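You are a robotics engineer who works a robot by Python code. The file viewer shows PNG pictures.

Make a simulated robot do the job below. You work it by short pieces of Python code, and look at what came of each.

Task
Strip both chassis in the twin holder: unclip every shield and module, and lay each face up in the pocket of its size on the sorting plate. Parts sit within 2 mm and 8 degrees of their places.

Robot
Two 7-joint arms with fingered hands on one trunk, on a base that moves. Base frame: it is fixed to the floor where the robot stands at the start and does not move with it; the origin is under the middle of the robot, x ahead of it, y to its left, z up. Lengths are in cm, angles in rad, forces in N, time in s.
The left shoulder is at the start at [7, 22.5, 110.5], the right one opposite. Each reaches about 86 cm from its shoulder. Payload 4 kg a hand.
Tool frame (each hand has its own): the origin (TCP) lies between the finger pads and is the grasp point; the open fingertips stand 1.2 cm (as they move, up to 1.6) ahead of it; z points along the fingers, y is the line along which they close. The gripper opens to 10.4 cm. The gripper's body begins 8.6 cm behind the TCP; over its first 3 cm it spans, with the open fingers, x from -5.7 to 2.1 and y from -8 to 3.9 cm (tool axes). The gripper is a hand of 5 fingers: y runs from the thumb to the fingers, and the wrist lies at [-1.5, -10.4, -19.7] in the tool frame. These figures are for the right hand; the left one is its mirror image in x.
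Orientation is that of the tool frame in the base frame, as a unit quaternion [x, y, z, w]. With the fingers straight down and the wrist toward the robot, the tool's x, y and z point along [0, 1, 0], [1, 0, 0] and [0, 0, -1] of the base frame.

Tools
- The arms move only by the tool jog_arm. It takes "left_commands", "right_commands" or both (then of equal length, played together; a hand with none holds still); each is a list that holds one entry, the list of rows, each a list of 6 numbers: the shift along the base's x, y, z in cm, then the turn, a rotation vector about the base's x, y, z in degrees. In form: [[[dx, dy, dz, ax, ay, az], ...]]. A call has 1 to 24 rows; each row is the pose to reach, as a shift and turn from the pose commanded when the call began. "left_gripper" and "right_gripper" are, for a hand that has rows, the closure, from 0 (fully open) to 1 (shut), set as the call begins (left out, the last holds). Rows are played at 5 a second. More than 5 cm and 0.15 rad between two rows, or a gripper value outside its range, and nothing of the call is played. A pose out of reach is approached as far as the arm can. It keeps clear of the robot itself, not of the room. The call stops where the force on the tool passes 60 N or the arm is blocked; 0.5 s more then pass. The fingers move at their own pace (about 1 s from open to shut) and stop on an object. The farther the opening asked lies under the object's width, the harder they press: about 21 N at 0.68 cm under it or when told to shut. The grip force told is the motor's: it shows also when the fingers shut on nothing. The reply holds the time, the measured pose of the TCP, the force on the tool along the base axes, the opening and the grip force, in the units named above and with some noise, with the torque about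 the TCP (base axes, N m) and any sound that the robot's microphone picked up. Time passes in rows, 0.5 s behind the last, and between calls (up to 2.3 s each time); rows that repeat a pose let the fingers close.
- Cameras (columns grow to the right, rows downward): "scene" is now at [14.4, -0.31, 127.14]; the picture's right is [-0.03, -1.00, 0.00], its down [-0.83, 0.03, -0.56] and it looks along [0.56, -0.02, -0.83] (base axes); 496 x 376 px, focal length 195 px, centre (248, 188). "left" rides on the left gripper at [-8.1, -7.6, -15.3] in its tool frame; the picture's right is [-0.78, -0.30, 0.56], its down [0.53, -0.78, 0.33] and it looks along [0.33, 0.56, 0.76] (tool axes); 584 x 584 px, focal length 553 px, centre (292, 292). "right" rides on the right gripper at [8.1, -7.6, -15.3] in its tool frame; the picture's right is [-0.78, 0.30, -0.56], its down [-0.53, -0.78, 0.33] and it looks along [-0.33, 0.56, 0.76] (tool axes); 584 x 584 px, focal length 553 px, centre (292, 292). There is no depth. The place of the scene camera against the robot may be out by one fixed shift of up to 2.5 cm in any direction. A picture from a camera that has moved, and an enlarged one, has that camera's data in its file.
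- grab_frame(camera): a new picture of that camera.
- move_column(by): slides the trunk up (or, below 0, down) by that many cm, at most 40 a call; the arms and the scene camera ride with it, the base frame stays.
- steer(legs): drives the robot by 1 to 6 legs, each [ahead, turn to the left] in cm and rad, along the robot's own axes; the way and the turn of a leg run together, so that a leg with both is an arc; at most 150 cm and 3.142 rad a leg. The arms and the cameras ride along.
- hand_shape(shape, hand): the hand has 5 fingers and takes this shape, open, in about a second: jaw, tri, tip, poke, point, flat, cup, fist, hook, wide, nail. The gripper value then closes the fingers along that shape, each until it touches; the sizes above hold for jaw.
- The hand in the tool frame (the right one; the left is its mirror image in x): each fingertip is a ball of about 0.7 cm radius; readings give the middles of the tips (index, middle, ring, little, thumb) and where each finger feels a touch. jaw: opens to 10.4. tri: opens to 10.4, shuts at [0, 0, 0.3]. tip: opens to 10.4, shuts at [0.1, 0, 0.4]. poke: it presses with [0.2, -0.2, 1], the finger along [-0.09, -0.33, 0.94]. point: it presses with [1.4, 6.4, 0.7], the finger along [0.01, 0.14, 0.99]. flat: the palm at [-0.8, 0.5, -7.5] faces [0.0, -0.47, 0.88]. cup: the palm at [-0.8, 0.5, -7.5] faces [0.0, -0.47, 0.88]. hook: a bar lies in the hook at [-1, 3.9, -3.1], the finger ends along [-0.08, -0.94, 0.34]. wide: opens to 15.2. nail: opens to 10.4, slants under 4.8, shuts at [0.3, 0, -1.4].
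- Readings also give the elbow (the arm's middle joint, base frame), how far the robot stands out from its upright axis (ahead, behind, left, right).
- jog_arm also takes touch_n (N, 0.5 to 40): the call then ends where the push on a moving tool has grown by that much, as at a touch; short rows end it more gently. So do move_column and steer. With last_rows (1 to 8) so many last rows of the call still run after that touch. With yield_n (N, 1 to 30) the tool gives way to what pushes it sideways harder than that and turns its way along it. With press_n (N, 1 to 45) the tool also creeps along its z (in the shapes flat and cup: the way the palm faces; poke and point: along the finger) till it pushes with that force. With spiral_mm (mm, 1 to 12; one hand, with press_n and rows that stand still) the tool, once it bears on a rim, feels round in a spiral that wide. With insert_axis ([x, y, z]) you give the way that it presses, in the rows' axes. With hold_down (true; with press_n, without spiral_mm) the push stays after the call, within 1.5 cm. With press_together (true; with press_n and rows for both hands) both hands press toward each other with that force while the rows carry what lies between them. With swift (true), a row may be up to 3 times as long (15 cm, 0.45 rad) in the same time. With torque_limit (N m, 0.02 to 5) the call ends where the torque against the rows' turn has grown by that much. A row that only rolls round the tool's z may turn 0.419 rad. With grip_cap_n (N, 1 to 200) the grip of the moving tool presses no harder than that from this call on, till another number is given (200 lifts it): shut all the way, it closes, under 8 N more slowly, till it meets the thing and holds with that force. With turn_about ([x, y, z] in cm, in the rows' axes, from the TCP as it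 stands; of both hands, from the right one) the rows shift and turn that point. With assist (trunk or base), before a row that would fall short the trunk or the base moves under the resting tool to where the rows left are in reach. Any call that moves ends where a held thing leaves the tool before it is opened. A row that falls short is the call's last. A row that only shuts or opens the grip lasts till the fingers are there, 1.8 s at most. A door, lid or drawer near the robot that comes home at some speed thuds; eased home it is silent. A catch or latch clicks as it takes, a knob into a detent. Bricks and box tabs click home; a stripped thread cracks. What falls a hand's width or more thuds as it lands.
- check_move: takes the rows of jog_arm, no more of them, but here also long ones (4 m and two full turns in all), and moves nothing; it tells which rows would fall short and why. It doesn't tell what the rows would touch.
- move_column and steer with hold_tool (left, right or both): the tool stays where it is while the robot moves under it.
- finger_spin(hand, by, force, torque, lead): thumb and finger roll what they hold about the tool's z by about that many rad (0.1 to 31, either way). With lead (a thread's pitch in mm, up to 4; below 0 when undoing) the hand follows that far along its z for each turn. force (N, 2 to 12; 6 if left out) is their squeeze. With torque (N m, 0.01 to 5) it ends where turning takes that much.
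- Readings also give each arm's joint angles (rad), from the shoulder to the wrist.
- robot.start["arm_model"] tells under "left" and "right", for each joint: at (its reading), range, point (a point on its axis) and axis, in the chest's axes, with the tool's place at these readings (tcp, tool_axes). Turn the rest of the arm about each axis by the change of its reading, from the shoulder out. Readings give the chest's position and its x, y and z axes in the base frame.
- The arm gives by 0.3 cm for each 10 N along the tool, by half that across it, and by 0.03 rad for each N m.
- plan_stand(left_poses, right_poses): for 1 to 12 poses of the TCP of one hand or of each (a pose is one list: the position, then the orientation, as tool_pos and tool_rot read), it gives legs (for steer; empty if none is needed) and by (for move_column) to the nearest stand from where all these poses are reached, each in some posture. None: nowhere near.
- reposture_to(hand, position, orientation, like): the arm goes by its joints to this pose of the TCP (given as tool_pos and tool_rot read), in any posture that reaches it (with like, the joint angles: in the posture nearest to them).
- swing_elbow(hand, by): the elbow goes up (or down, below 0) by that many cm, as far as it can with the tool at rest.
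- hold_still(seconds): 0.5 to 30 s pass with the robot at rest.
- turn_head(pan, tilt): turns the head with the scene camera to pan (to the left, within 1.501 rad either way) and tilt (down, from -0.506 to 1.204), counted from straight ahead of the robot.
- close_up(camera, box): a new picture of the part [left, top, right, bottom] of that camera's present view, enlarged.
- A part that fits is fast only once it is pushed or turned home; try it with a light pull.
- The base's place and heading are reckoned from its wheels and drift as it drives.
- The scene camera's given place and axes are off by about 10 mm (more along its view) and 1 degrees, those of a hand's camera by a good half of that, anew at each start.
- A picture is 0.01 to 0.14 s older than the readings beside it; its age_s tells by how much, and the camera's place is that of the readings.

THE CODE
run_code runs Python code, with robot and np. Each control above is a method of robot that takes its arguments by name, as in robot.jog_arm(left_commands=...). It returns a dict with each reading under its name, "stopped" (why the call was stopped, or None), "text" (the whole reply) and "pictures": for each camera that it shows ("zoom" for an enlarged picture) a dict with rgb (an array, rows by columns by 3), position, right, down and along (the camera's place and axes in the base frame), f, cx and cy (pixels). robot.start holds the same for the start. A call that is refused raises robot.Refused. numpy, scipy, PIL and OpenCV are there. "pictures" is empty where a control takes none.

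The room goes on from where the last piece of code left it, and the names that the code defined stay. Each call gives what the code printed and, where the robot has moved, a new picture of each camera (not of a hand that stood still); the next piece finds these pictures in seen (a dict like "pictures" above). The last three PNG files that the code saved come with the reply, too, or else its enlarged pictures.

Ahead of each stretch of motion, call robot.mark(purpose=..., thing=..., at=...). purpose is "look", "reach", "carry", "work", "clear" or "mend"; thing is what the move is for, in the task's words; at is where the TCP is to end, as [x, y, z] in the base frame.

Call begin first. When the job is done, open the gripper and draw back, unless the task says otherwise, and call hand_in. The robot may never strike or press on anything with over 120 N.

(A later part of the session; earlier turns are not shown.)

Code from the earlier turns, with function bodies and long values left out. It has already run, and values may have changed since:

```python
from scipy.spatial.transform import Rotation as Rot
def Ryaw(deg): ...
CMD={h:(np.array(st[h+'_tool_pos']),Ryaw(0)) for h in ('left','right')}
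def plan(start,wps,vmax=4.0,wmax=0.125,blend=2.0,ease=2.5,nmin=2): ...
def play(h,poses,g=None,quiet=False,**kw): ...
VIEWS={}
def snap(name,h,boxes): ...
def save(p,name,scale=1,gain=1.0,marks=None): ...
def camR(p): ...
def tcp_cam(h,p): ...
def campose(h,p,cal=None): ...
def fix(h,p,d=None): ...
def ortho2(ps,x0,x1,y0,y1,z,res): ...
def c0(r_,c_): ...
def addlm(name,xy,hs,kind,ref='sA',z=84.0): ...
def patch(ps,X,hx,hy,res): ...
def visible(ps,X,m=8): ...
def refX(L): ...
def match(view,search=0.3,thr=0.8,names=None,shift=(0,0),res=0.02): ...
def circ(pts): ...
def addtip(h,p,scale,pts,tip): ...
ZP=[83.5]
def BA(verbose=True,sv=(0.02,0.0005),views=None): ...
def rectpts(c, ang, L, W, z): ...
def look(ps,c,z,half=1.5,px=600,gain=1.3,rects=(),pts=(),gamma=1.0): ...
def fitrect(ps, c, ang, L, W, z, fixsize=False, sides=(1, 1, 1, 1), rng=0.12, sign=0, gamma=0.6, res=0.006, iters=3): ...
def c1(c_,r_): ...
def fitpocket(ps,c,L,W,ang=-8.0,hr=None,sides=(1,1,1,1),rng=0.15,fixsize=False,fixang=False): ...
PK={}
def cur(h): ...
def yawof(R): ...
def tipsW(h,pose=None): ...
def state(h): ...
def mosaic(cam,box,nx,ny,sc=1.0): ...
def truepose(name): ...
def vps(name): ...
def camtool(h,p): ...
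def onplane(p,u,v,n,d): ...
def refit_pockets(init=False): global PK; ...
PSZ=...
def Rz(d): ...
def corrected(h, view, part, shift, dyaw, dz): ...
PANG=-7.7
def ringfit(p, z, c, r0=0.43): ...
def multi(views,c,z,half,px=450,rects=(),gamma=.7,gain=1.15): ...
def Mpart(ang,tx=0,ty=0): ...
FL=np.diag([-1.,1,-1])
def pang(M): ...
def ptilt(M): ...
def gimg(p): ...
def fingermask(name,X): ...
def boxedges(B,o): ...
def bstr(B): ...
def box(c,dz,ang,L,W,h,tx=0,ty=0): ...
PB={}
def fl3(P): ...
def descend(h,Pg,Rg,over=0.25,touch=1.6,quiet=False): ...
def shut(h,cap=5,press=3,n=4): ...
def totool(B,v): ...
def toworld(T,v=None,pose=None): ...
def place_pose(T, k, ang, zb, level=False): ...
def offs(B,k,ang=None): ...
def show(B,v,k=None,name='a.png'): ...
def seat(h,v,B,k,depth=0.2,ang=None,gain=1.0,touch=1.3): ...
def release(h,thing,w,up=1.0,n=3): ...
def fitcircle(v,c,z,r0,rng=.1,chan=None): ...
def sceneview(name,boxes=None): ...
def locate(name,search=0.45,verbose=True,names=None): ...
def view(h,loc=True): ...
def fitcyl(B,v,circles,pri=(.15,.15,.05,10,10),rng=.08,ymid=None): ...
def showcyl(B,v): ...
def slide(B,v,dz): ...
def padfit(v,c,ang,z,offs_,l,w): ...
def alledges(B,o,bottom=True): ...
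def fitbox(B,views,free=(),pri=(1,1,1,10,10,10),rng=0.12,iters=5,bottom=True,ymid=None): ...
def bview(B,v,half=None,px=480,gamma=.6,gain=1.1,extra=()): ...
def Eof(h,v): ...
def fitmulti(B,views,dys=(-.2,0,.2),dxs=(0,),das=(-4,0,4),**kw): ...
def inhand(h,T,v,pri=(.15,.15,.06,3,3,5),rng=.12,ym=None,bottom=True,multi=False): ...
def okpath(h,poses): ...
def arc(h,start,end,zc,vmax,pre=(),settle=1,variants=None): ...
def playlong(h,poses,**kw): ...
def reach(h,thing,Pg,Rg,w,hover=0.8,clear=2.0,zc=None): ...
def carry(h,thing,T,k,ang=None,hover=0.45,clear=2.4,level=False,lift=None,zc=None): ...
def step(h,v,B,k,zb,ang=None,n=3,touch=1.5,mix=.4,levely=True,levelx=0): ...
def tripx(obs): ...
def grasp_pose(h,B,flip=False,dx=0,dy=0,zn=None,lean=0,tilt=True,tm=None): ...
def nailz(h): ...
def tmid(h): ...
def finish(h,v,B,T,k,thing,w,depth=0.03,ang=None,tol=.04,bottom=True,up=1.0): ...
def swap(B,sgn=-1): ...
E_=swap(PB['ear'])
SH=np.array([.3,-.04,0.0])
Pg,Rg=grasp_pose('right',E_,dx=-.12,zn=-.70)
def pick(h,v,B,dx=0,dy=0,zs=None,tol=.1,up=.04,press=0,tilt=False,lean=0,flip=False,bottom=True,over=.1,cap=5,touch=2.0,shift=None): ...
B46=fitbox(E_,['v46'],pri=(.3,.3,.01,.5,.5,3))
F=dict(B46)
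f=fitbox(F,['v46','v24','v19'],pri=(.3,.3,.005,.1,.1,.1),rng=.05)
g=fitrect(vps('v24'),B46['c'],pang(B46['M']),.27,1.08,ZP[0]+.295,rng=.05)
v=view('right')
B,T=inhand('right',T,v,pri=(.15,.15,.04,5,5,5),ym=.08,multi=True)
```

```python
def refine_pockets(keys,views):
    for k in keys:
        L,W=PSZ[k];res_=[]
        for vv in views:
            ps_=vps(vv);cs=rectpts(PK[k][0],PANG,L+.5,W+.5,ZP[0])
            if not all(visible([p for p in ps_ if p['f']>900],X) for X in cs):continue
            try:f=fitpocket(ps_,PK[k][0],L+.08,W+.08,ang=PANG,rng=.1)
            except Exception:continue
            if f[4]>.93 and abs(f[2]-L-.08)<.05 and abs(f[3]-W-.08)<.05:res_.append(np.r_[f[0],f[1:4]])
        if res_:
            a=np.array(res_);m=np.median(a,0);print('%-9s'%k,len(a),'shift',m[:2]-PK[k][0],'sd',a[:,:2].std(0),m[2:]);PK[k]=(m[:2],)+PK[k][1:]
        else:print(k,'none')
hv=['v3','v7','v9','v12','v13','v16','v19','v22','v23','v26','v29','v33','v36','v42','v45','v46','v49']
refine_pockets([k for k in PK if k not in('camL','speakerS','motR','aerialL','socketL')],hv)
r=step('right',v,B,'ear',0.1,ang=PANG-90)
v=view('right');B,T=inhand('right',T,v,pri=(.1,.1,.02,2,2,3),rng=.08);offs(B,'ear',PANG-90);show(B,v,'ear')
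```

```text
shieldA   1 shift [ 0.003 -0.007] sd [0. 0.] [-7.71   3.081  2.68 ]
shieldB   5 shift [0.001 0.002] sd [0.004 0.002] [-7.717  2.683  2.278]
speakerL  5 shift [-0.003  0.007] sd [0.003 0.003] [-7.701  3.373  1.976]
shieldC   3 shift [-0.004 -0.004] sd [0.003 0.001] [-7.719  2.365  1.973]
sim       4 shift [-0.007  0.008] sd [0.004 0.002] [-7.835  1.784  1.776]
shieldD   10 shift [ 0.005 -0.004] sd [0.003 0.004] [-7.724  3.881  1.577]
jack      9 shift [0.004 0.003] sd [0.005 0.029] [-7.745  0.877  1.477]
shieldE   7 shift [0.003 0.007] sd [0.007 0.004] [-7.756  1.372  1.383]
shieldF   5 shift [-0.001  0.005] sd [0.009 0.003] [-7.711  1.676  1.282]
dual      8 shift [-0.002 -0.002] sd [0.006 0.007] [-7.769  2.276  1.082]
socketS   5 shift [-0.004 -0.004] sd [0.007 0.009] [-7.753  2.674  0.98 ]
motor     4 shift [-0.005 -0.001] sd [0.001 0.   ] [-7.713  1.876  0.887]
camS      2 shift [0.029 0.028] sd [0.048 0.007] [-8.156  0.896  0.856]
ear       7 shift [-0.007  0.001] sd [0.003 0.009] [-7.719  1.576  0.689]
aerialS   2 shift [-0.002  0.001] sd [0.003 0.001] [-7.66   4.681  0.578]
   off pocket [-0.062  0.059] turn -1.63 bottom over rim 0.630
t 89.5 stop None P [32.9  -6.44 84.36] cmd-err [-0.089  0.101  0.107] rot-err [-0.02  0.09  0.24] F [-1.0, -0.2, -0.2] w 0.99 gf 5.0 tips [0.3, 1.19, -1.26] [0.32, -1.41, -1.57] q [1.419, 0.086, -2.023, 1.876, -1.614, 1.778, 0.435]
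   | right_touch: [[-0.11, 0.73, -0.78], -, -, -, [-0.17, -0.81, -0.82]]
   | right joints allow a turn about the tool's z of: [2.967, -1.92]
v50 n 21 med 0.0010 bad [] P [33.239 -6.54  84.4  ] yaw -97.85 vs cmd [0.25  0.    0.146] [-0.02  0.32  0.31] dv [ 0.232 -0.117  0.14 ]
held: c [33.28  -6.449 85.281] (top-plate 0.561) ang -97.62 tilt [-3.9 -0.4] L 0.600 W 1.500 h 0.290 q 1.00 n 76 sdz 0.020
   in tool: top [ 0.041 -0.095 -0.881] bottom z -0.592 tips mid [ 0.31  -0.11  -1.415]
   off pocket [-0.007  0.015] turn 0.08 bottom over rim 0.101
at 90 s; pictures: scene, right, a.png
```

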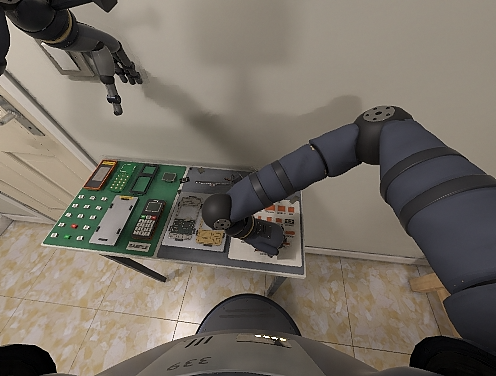

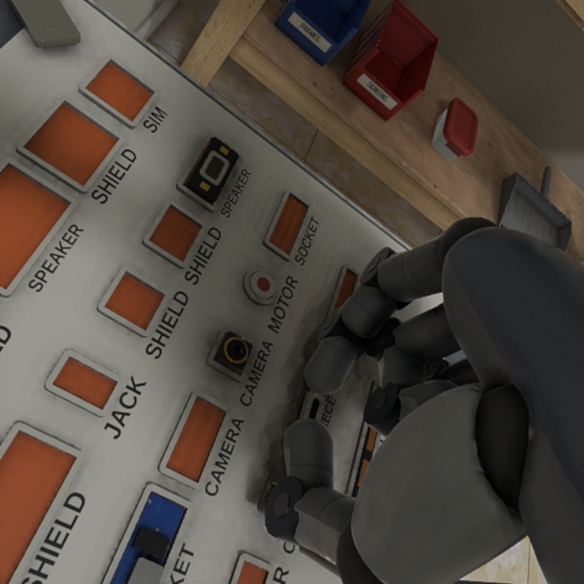

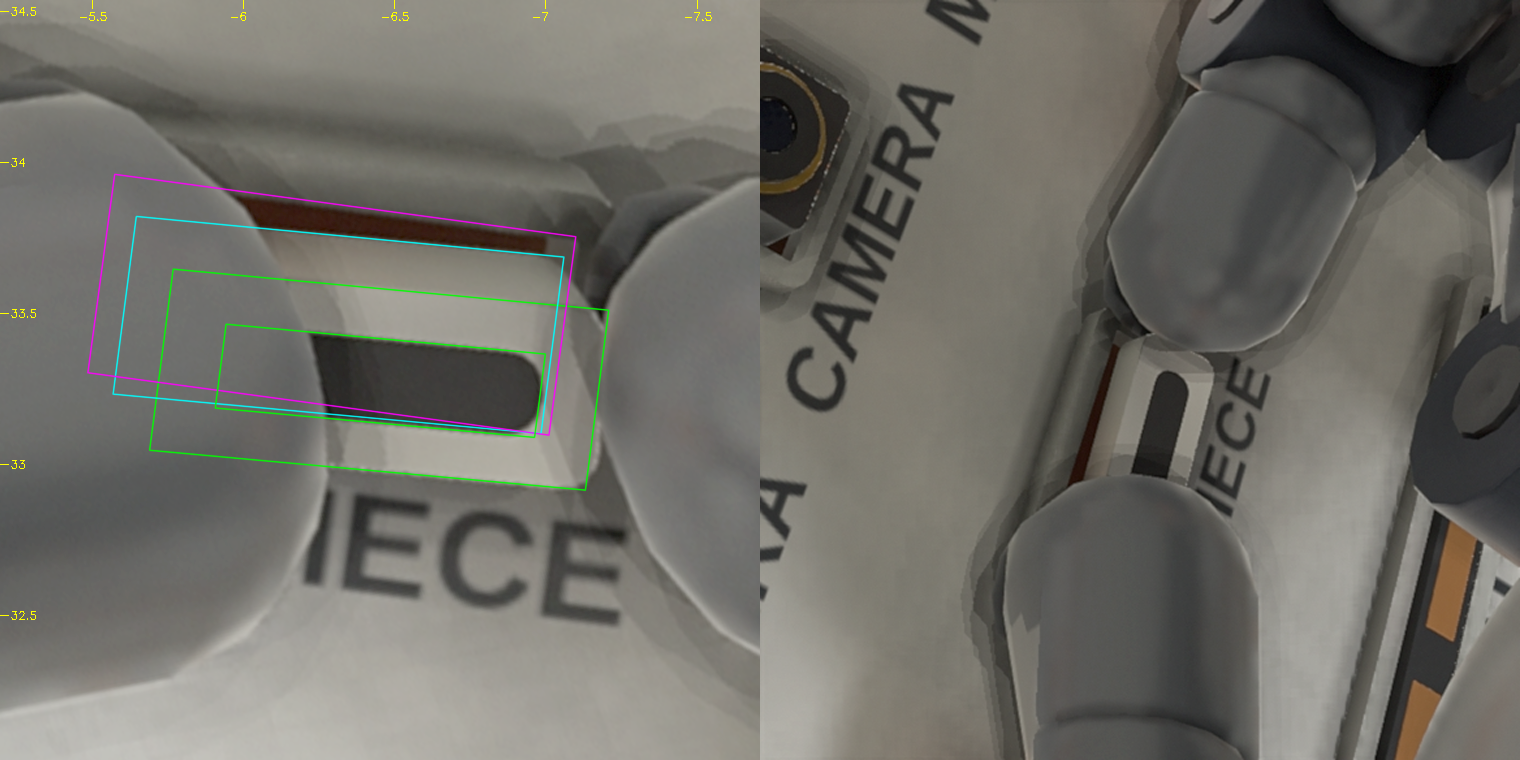

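```python
v,B,T=finish('right',v,B,T,'ear','earpiece',1.7,depth=.04,ang=PANG-90)
```

```text
off pocket [-0.007  0.015] turn 0.08 bottom over rim 0.101
t 90.5 stop None P [32.97 -6.43 84.25] cmd-err [-0.024  0.121  0.138] rot-err [-0.02  0.09  0.13] F [-0.2, -0.2, 0.2] w 0.99 gf 5.1 tips [0.3, 1.19, -1.26] [0.32, -1.41, -1.57] q [1.417, 0.086, -2.023, 1.874, -1.616, 1.777, 0.433]
   | right_touch: [[-0.13, 0.66, -0.8], -, -, -, [-0.07, -0.71, -0.79]]
   | right joints allow a turn about the tool's z of: [2.967, -1.92]
v51 n 21 med 0.0012 bad [] P [33.262 -6.547 84.298] yaw -97.90 vs cmd [0.268 0.004 0.186] [0.01 0.31 0.26] dv [ 0.217 -0.07   0.024]
held: c [33.301 -6.457 85.177] (top-plate 0.457) ang -97.99 tilt [-3.9 -1.1] L 0.600 W 1.500 h 0.290 q 1.00 n 76 sdz 0.020
   in tool: top [ 0.039 -0.094 -0.879] bottom z -0.590 tips mid [ 0.31  -0.11  -1.415]
   off pocket [0.01  0.008] turn -0.29 bottom over rim -0.002
t 92.6 stop None P [33.   -6.51 85.29] cmd-err [0.006 0.041 0.178] rot-err [-0.02  0.09  0.13] F [-0.5, 0.5, 0.4] w 1.75 gf 0.0 tips [0.29, 1.61, -1.28] [0.34, -1.74, -1.53] q [1.435, 0.093, -2.009, 1.892, -1.6, 1.789, 0.438]
   | right joints allow a turn about the tool's z of: [2.967, -1.92]
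v52 n 23 med 0.0012 bad [] P [33.297 -6.595 85.242] yaw -97.91 vs cmd [ 0.303 -0.044  0.13 ] [0.04 0.28 0.24] dv [ 0.235 -0.085 -0.014]
lies: c [33.271 -6.428 85.011] (top-plate 0.291) ang -95.27 tilt [-0.7  0.8] L 0.600 W 1.500 h 0.290 q 1.00 n 77 sdz 0.047
at 93 s; pictures: scene, right, a.png, b.png
```

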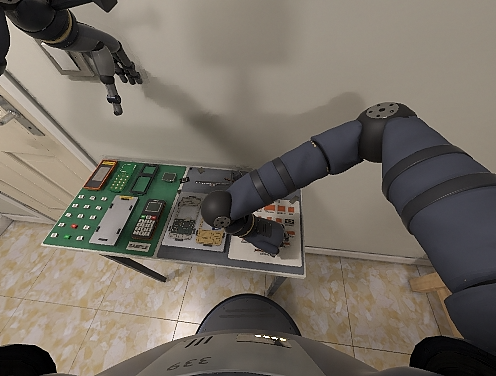

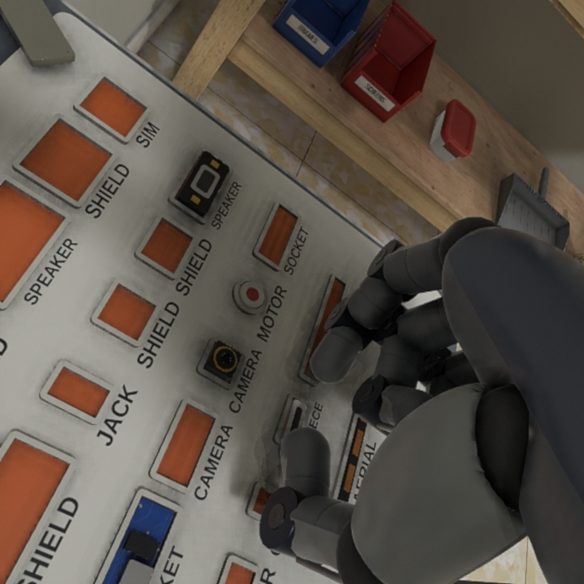

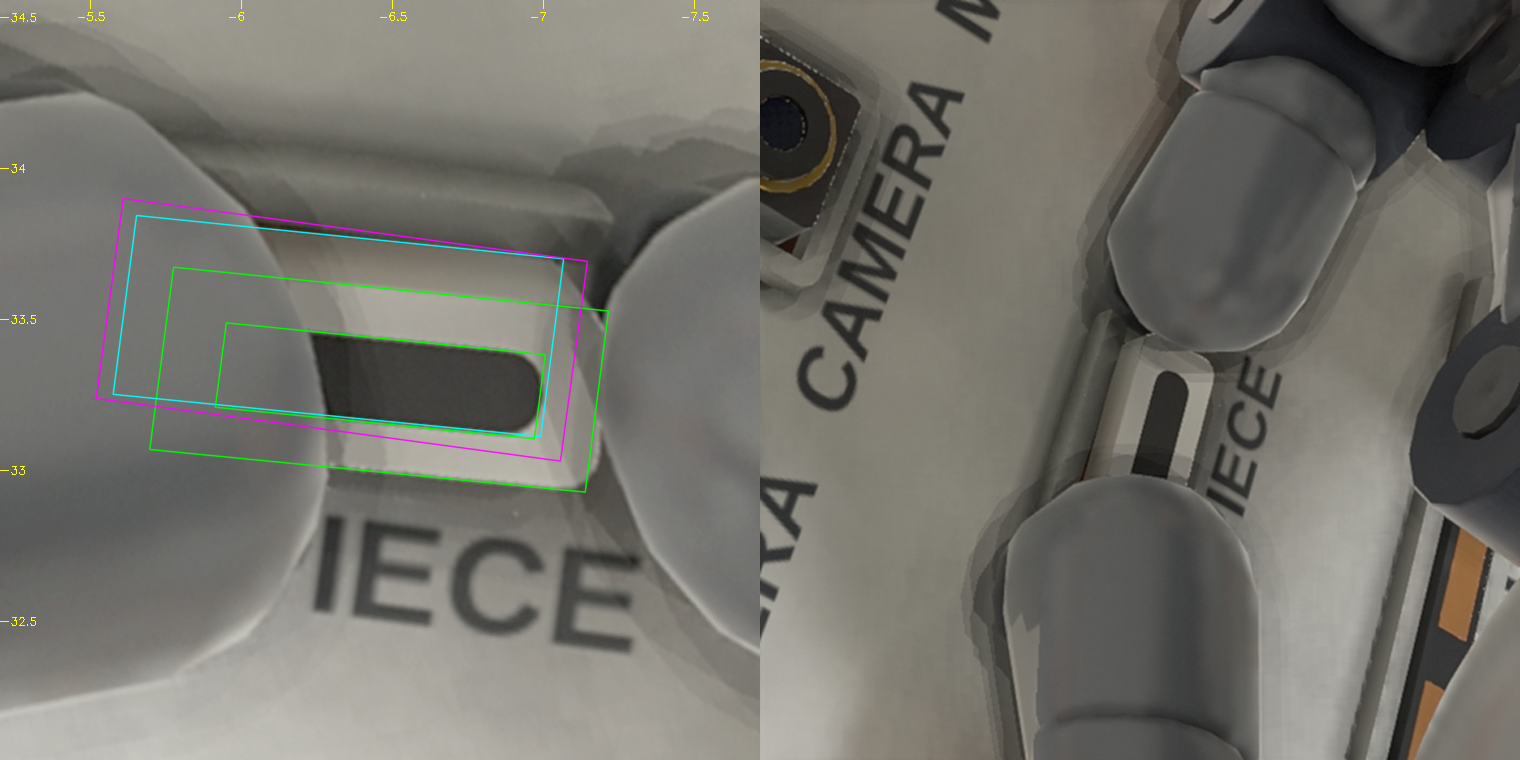

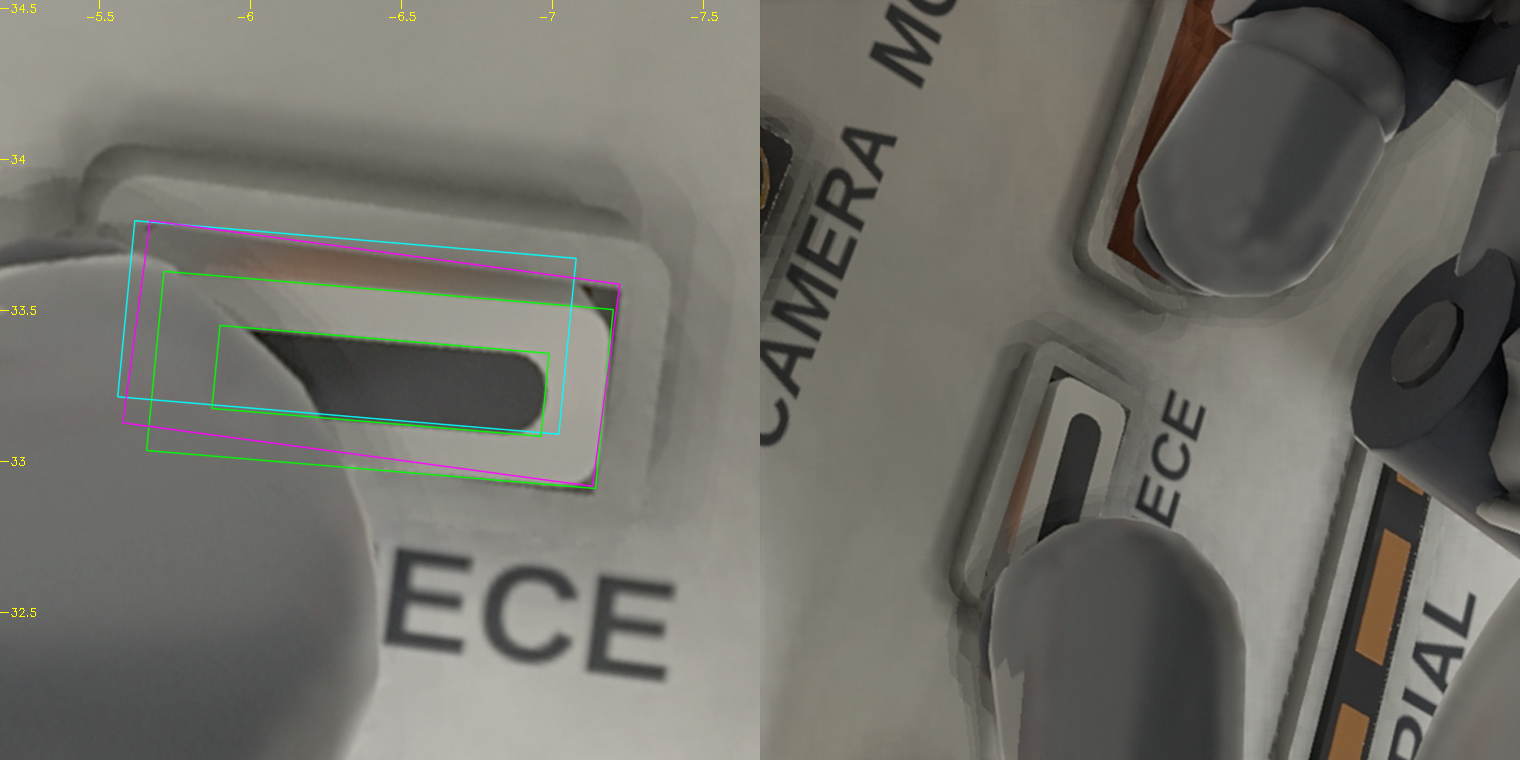

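```python
D=box([43.3,5.23],1.5,-88.8,2.2,1.0,.45)
D=fitmulti(D,['sA','v13','v16','v7'],free='h',pri=(1,1,.1,5,5,5),dys=(0,),das=(-2,0,2),dxs=(-.1,0,.1));print('dual',bstr(D));PB['dual']=D
S2=box([37.1,7.78],.66,5.5,2.6,.9,.11);S2['boxvec']=[-1,0,1]
S2=fitmulti(S2,['sA','v13','v16'],pri=(1,1,.2,5,5,5),bottom=False);print('socketS',bstr(S2));PB['socketS']=S2
SD=box([46.7,-16.3],.15,46,3.8,1.5,.25,ty=12)
SD=fitmulti(SD,['sA','sB','rA'],pri=(1,1,.2,8,8,5),free='h');print('shieldD',bstr(SD));PB['shieldD']=SD
save(np.vstack([np.hstack([bview(D,vv) for vv in ('sA','v13','v16')]),np.hstack([bview(S2,vv) for vv in ('sA','v13','v16')]),np.hstack([bview(SD,vv) for vv in ('sA','sB','rA')])]),'a.png')
save(look(vps('sA'),[42,14],ZP[0]+.9,10,1200,gamma=.8),'b.png')
```

```text
dual c [43.272  5.247 86.235] (top-plate 1.515) ang -90.15 tilt [ 2.7 -0.5] L 2.200 W 1.000 h 0.513 q 0.85 n 556 sdz 0.006
socketS c [36.985  7.813 85.541] (top-plate 0.821) ang 6.71 tilt [-5.6  0.5] L 2.600 W 0.900 h 0.110 q 0.92 n 241 sdz 0.010
shieldD c [ 46.599 -16.355  84.937] (top-plate 0.217) ang 46.29 tilt [-6.8  9.3] L 3.800 W 1.500 h 0.215 q 1.00 n 532 sdz 0.009
at 93 s; pictures: a.png, b.png
```

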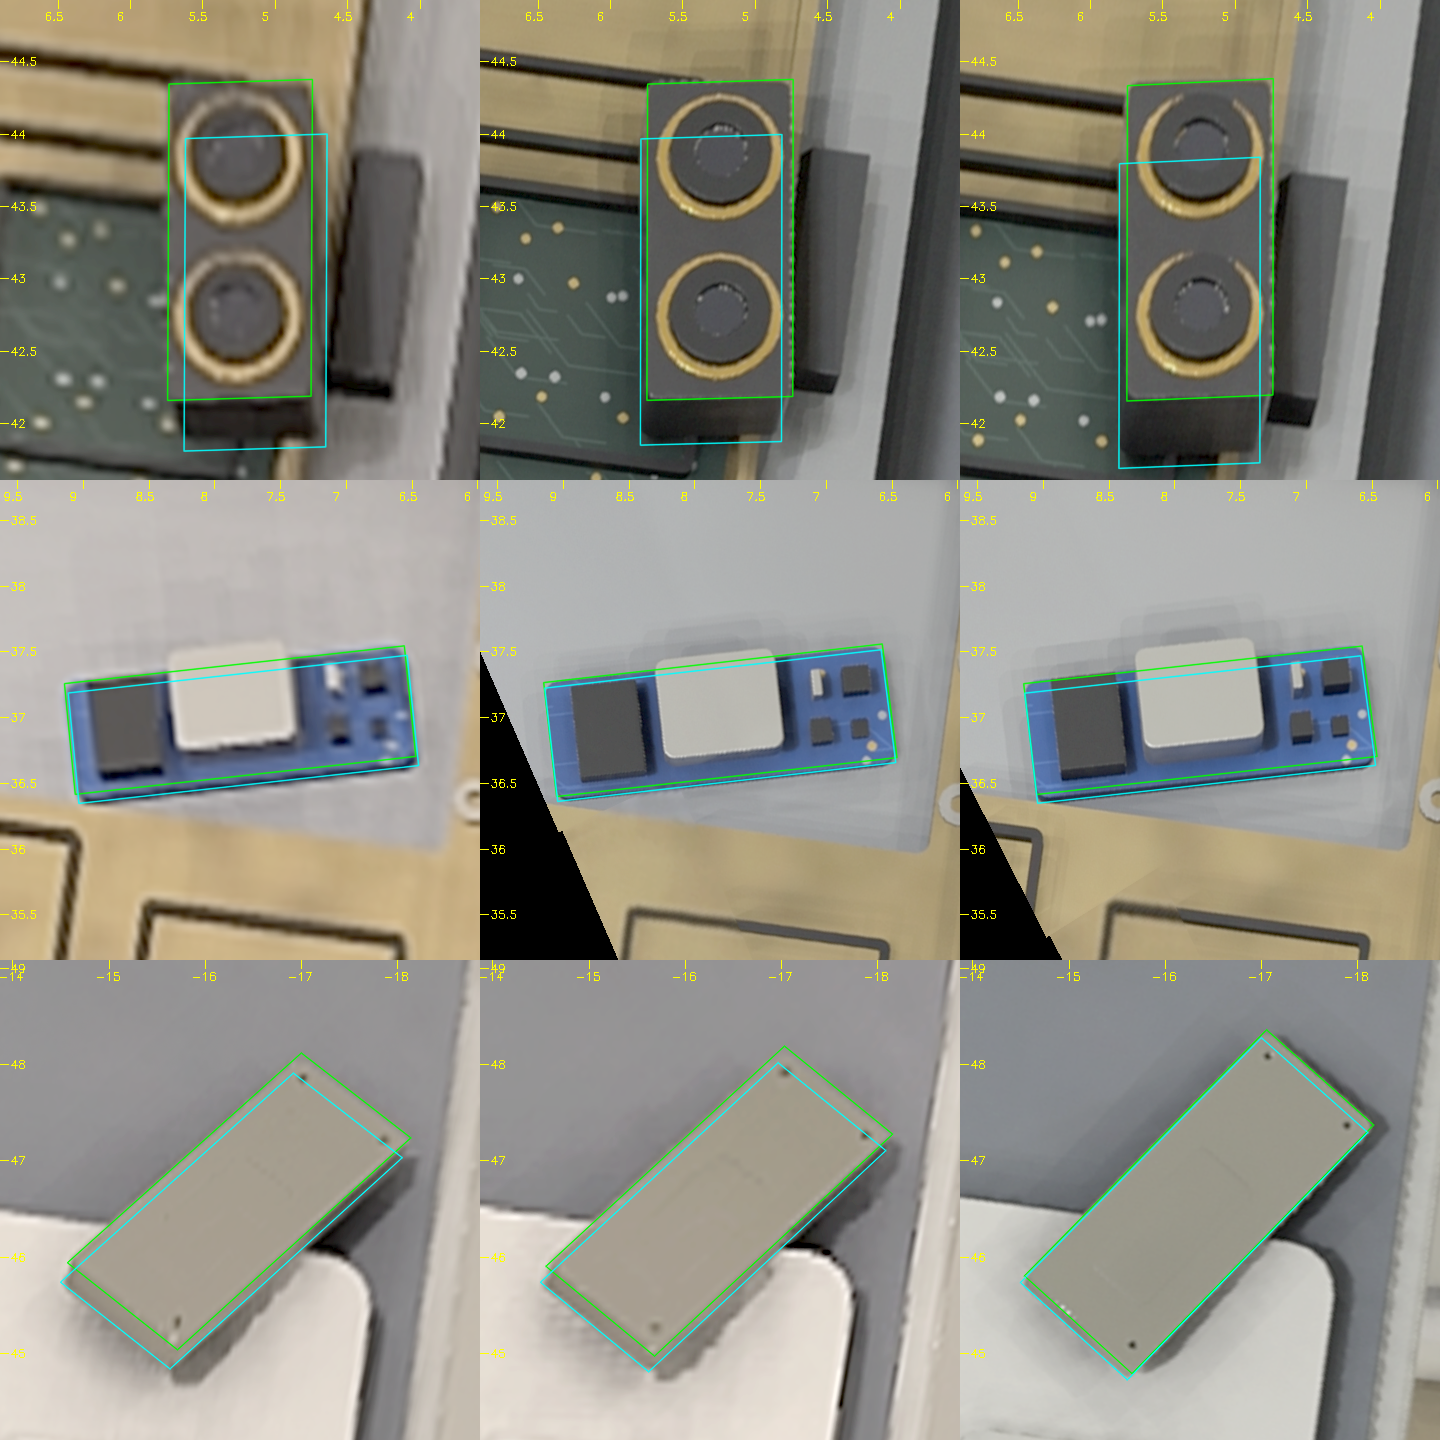

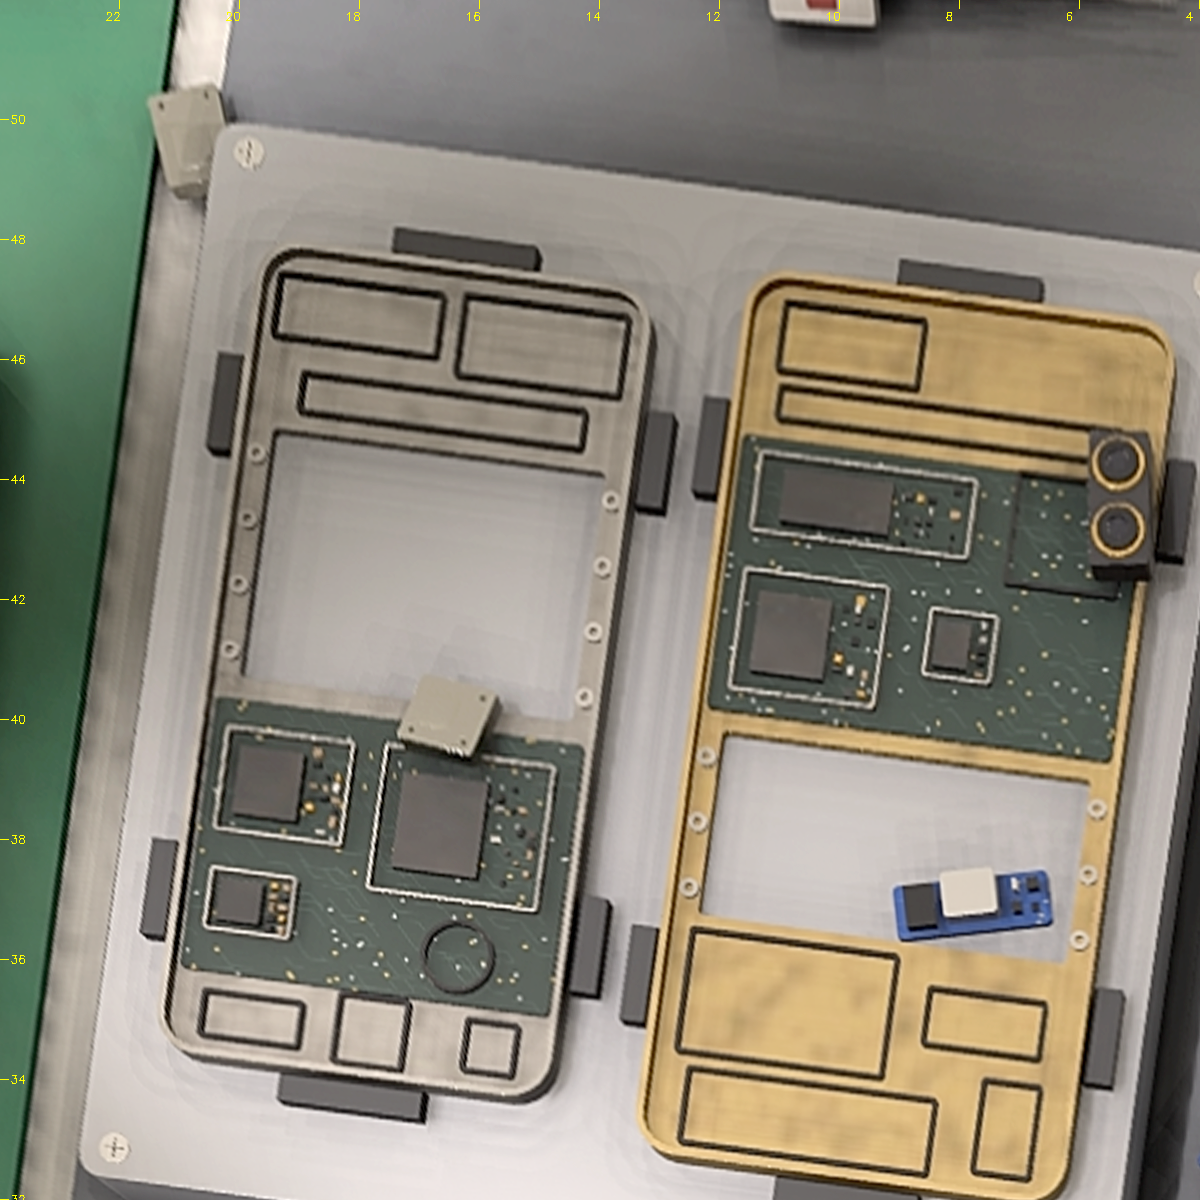

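```python
D=PB['dual'];D['h']=.45;D['M']=Mpart(pang(D['M']))
Pg,Rg=grasp_pose('right',D,zn=-.68);Pg[2]+=.06
r=reach('right','dual camera module',Pg,Rg,1.5,hover=.8,clear=1.8)
v=view('right');D2=dict(D);D2['c']=D['c']+[.25,0,0]
B=fitmulti(D2,[v],pri=(.3,.3,.01,1,1,3),dxs=(-.1,0,.1),dys=(-.1,0,.1),das=(0,));print(bstr(B));show(B,v)
```

```text
t 94.5 stop None P [43.03  5.26 85.85] cmd-err [ 0.038  0.052 -0.115] rot-err [0.   0.23 0.04] F [0.5, 0.0, 0.4] w 1.5 gf 0.0 tips [0.39, 1.52, -1.43] [0.29, -1.53, -1.48] q [1.3, -0.195, -1.792, 1.253, -1.815, 1.977, -0.07]
   | right joints allow a turn about the tool's z of: [3.316, -3.316]
v53 n 14 med 0.0015 bad [] P [43.449  5.105 85.957] yaw -90.08 vs cmd [ 0.457 -0.103 -0.007] [-0.06  0.41  0.07] dv [ 0.239 -0.191  0.001]
c [43.558  5.182 86.233] (top-plate 1.513) ang -90.62 tilt [0.8 0.5] L 2.200 W 1.000 h 0.450 q 0.98 n 105 sdz 0.010
at 94 s; pictures: scene, right, a.png
```

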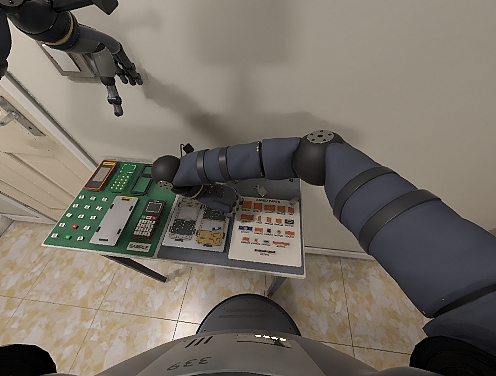

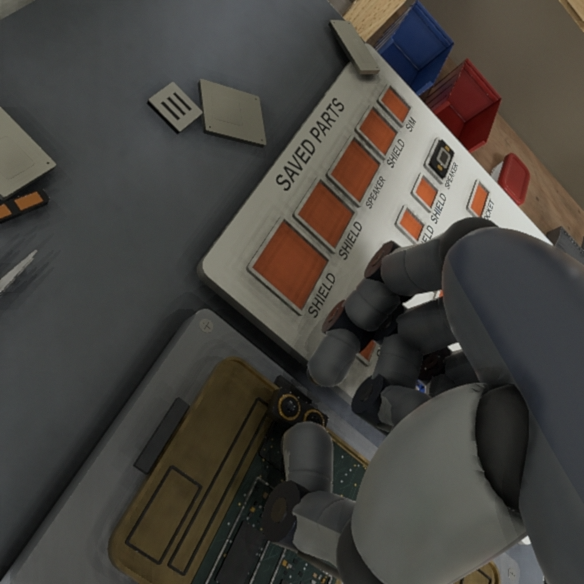

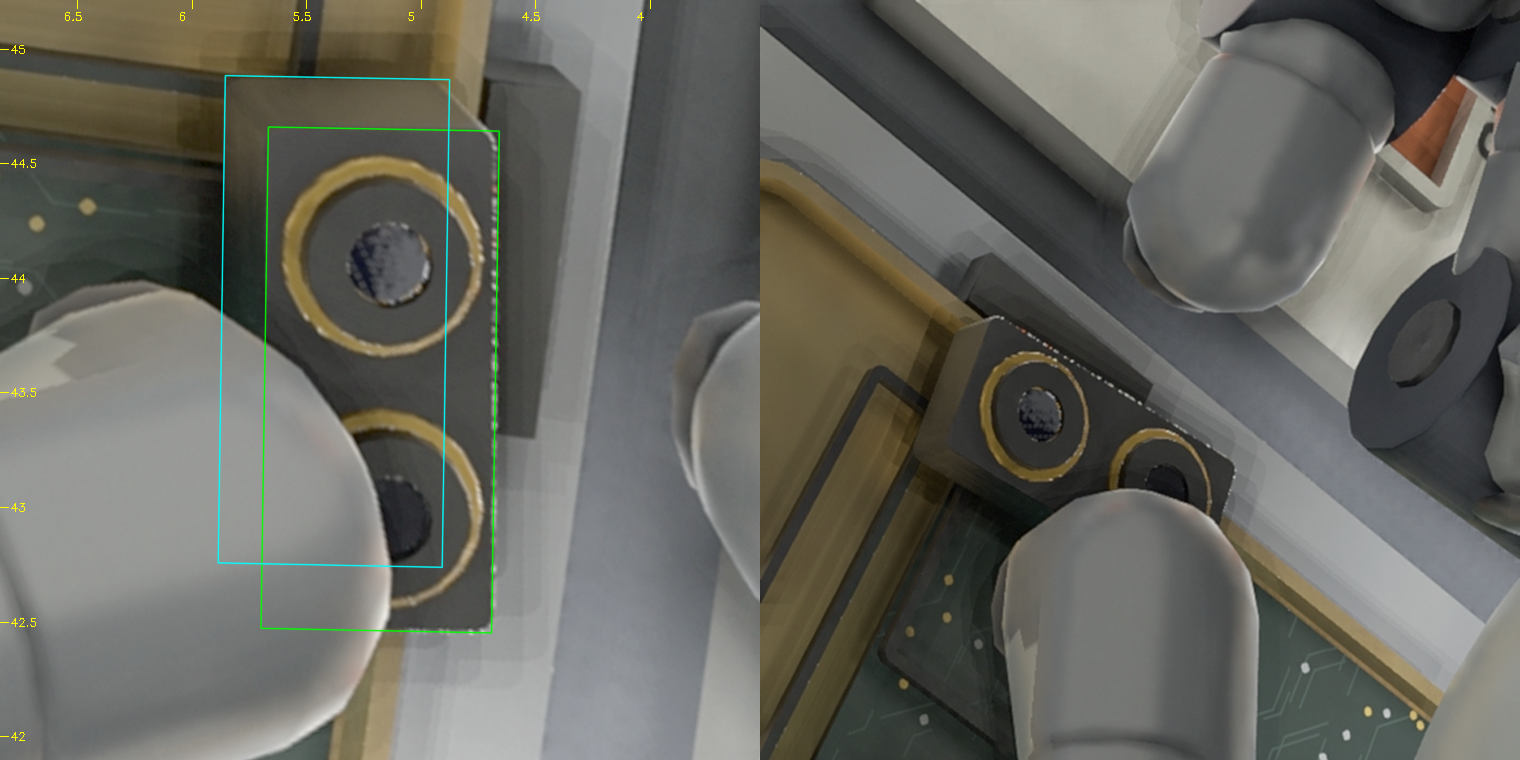

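```python
v,B,T=pick('right',v,B,zs=.09,over=0.0,shift=np.array([.37,-.08,0.02]))
```

```text
t 96.0 stop None P [42.94  5.27 85.13] cmd-err [0.088 0.015 0.075] rot-err [ 0.    0.23 -0.18] F [-0.2, -0.6, -0.1] w 1.5 gf 0.2 tips [0.39, 1.52, -1.43] [0.29, -1.53, -1.48] q [1.285, -0.202, -1.803, 1.239, -1.822, 1.965, -0.061]
   | right joints allow a turn about the tool's z of: [3.665, -3.316]
v54 n 15 med 0.0017 bad [] P [43.254  5.152 85.123] yaw -90.60 vs cmd [ 0.402 -0.103  0.068] [-0.03  0.29  0.02] dv [ 0.22  -0.125  0.079]
vs goal [ 0.032 -0.023 -0.04 ]
t 97.5 stop None P [42.86  5.39 85.11] cmd-err [0.008 0.135 0.055] rot-err [ 0.    0.11 -0.18] F [-0.1, -0.7, 2.3] w 0.63 gf 5.2 tips [0.43, 0.89, -1.36] [0.29, -1.18, -1.64] q [1.285, -0.201, -1.803, 1.241, -1.822, 1.965, -0.061]
   | left_mean force: [-0.11, 0.14, -0.13]
   | right_mean force: [0.0, -0.11, 0.47]
   | right_touch: [[0.1, 0.22, -0.84], -, -, -, [0.08, -0.73, -0.93]]
   | right joints allow a turn about the tool's z of: [3.665, -3.316]
v55 n 15 med 0.0011 bad [] P [43.255  5.18  85.166] yaw -90.60 vs cmd [ 0.403 -0.075  0.112] [0.   0.23 0.02] dv [ 0.267 -0.125  0.033]
c [43.587  5.349 86.214] (top-plate 1.494) ang -93.62 tilt [6.2 3.1] L 2.200 W 1.000 h 0.450 q 1.00 n 77 sdz 0.027
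at 97 s; pictures: scene, right, a.png
```

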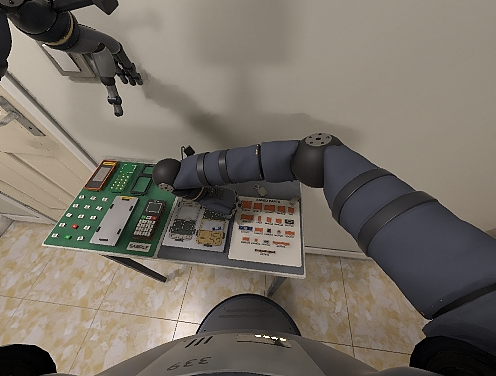

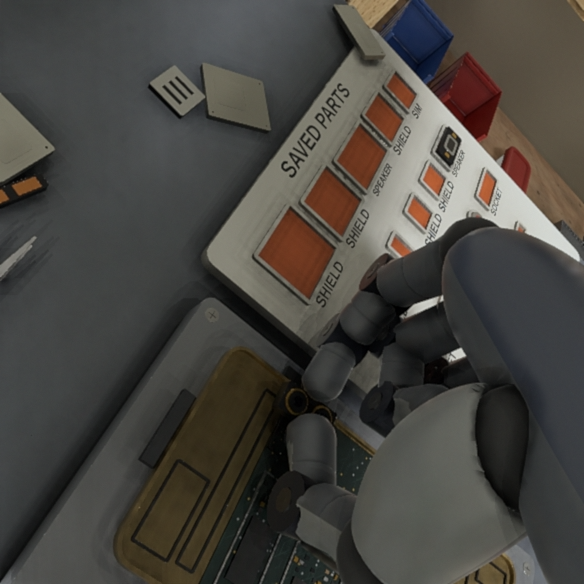

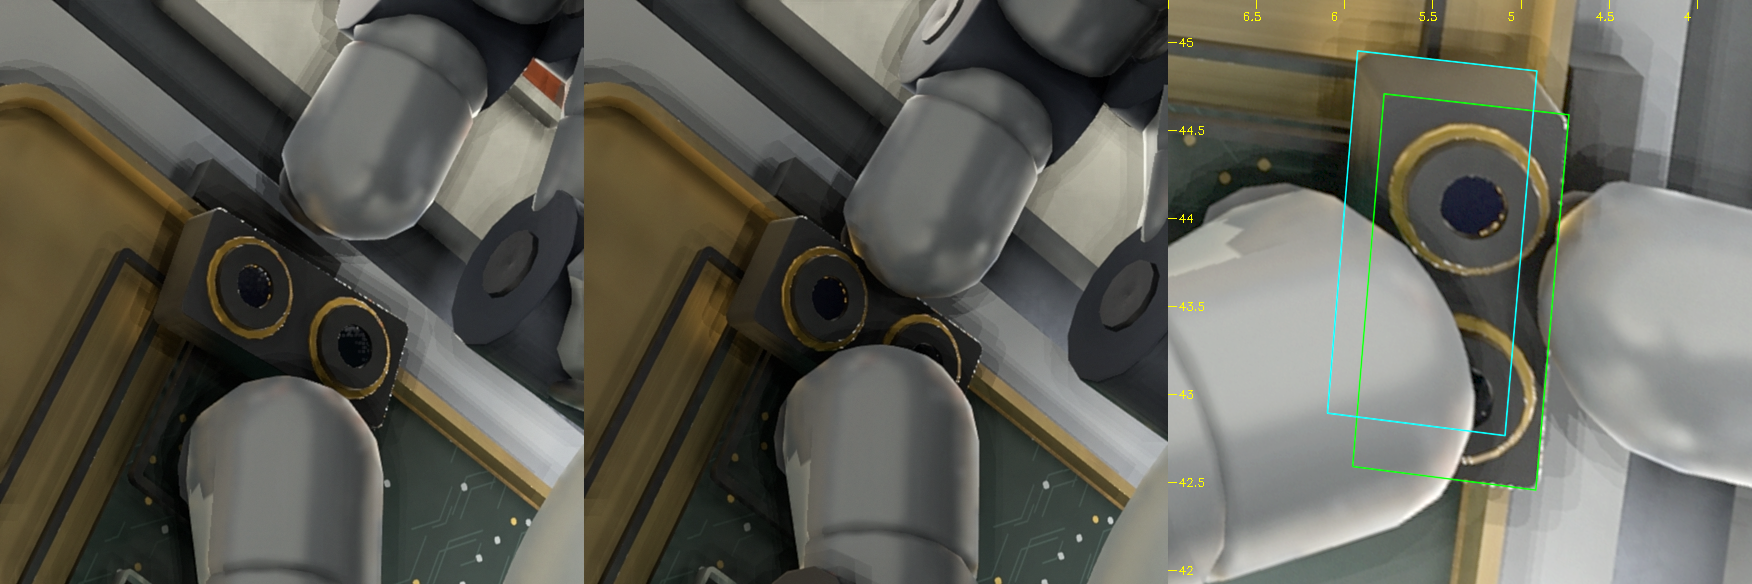

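```python
print(T['c']);SH=np.array([.28,-.03,0.05])
r=carry('right','dual camera module',T,'dual',hover=.5)
v=view('right');B,T=inhand('right',T,v,pri=(.15,.15,.05,5,5,5),ym=.08,multi=True);offs(B,'dual');show(B,v,'dual')
```

```text
[ 0.326 -0.173 -1.049]
t 101.4 stop None P [36.6  -4.58 84.81] cmd-err [-0.079  0.249  0.072] rot-err [0.08 0.08 0.03] F [0.4, 0.4, 0.3] w 0.47 gf 4.7 tips [0.41, 0.83, -1.31] [0.17, -1.21, -1.55] q [1.531, 0.246, -2.238, 2.253, -2.567, 1.525, -0.78]
   | left_mean force: [0.28, 0.37, -0.05]
   | right_mean force: [0.09, 0.18, -0.14]
   | right_touch: [[0.0, 0.34, -0.84], -, -, -, [-0.16, -0.73, -0.74]]
   | right joints allow a turn about the tool's z of: [4.887, -0.524]
v56 n 14 med 0.0007 bad [] P [36.922 -4.742 84.846] yaw -4.63 vs cmd [0.243 0.087 0.108] [0.04 0.16 0.02] dv [ 0.181 -0.026  0.002]
held: c [36.637 -4.47  85.854] (top-plate 1.134) ang -6.18 tilt [-4.8 -0.9] L 2.200 W 1.000 h 0.450 q 0.71 n 78 sdz 0.040
   in tool: top [ 0.249 -0.308 -1.006] bottom z -0.558 tips mid [ 0.29 -0.19 -1.43]
   off pocket [-0.266  0.028] turn 1.52 bottom over rim 0.515
at 101 s; pictures: scene, right, a.png
```

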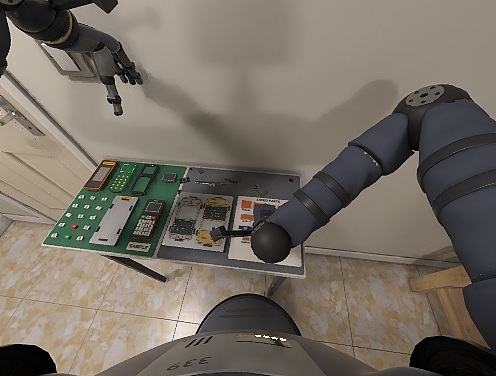

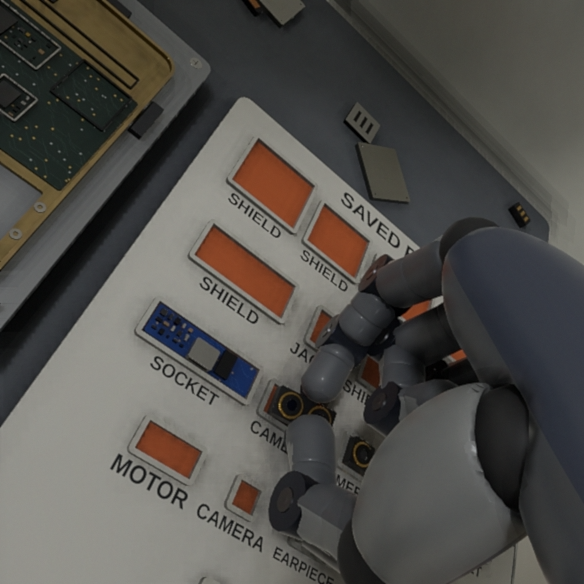

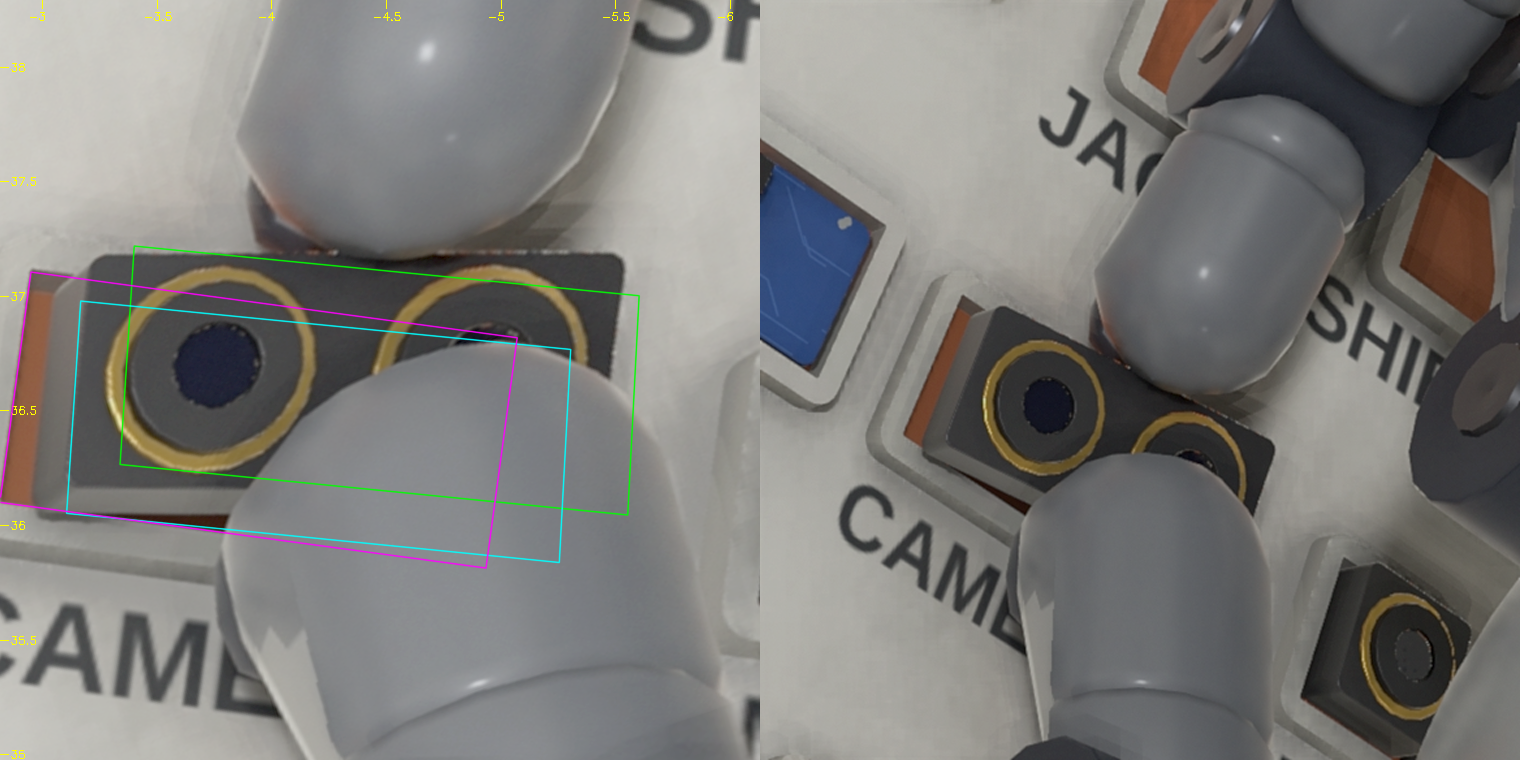

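```python
def fitmulti(B,views,dys=(-.2,0,.2),dxs=(0,),das=(-4,0,4),tys=(0,),txs=(0,),**kw):
    best=None
    for dy in dys:
     for dx in dxs:
      for da in das:
       for ty in tys:
        for tx in txs:
            S=dict(B);S['c']=B['c']+dy*B['M'][:,1]+dx*B['M'][:,0];S['M']=Rz(da)@B['M']@Rot.from_rotvec(np.radians([tx,ty,0])).as_matrix()
            try:f=fitbox(S,views,**kw)
            except Exception as e:continue
            if best is None or f['q']*f['n']>best['q']*best['n']:best=f
    return best
def inhand(h,T,v,pri=(.15,.15,.06,3,3,5),rng=.12,ym=None,bottom=True,multi=False):
    B=toworld(T,v);P,R=truepose(v);t=np.array(VIEWS[v]['r'][h+'_fingertips'])
    ymid=None if ym is None else (P+R@((t[0]+t[4])/2+[0,.03,0]),R[:,1],ym)
    kw=dict(pri=pri,rng=rng,ymid=ymid,bottom=bottom)
    if multi:
        B1=fitmulti(B,[v],dys=(-.15,0,.15),tys=(-10,0,10),dxs=(-.1,.1),**kw)
        B1['c']=slide(B1,v,B['c'][2]-B1['c'][2])['c']
        B=fitbox(B1,[v],**dict(kw,rng=.05,pri=tuple(pri[:3])+(10,10,10)))
    else:B=fitbox(B,[v],**kw)
    T2=totool(B,v)
    print('held:',bstr(B));print('   in tool: top',T2['c'],'bottom z %.3f'%(T2['c']-T2['h']*T2['M'][:,2])[2],'tips mid',(t[0]+t[4])/2)
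    return B,T2
T0=totool(fitbox(toworld(T,'v55'),['v55'],pri=(.3,.3,.03,3,3,5),iters=1) if False else toworld(T,'v55'),'v55')
T0['c']=np.array([.326,-.173,-1.0]);T0['M']=FL.copy();T0['h']=.42
B,T=inhand('right',T0,v,pri=(.15,.15,.04,5,5,5),ym=.08,multi=True);offs(B,'dual');show(B,v,'dual')
```

```text
held: c [36.697 -4.343 85.793] (top-plate 1.073) ang -2.77 tilt [ 7.  -6.9] L 2.200 W 1.000 h 0.420 q 0.99 n 86 sdz 0.032
   in tool: top [ 0.38  -0.259 -0.946] bottom z -0.532 tips mid [ 0.29 -0.19 -1.43]
   off pocket [-0.12   0.105] turn 4.93 bottom over rim 0.489
at 101 s; pictures: a.png
```

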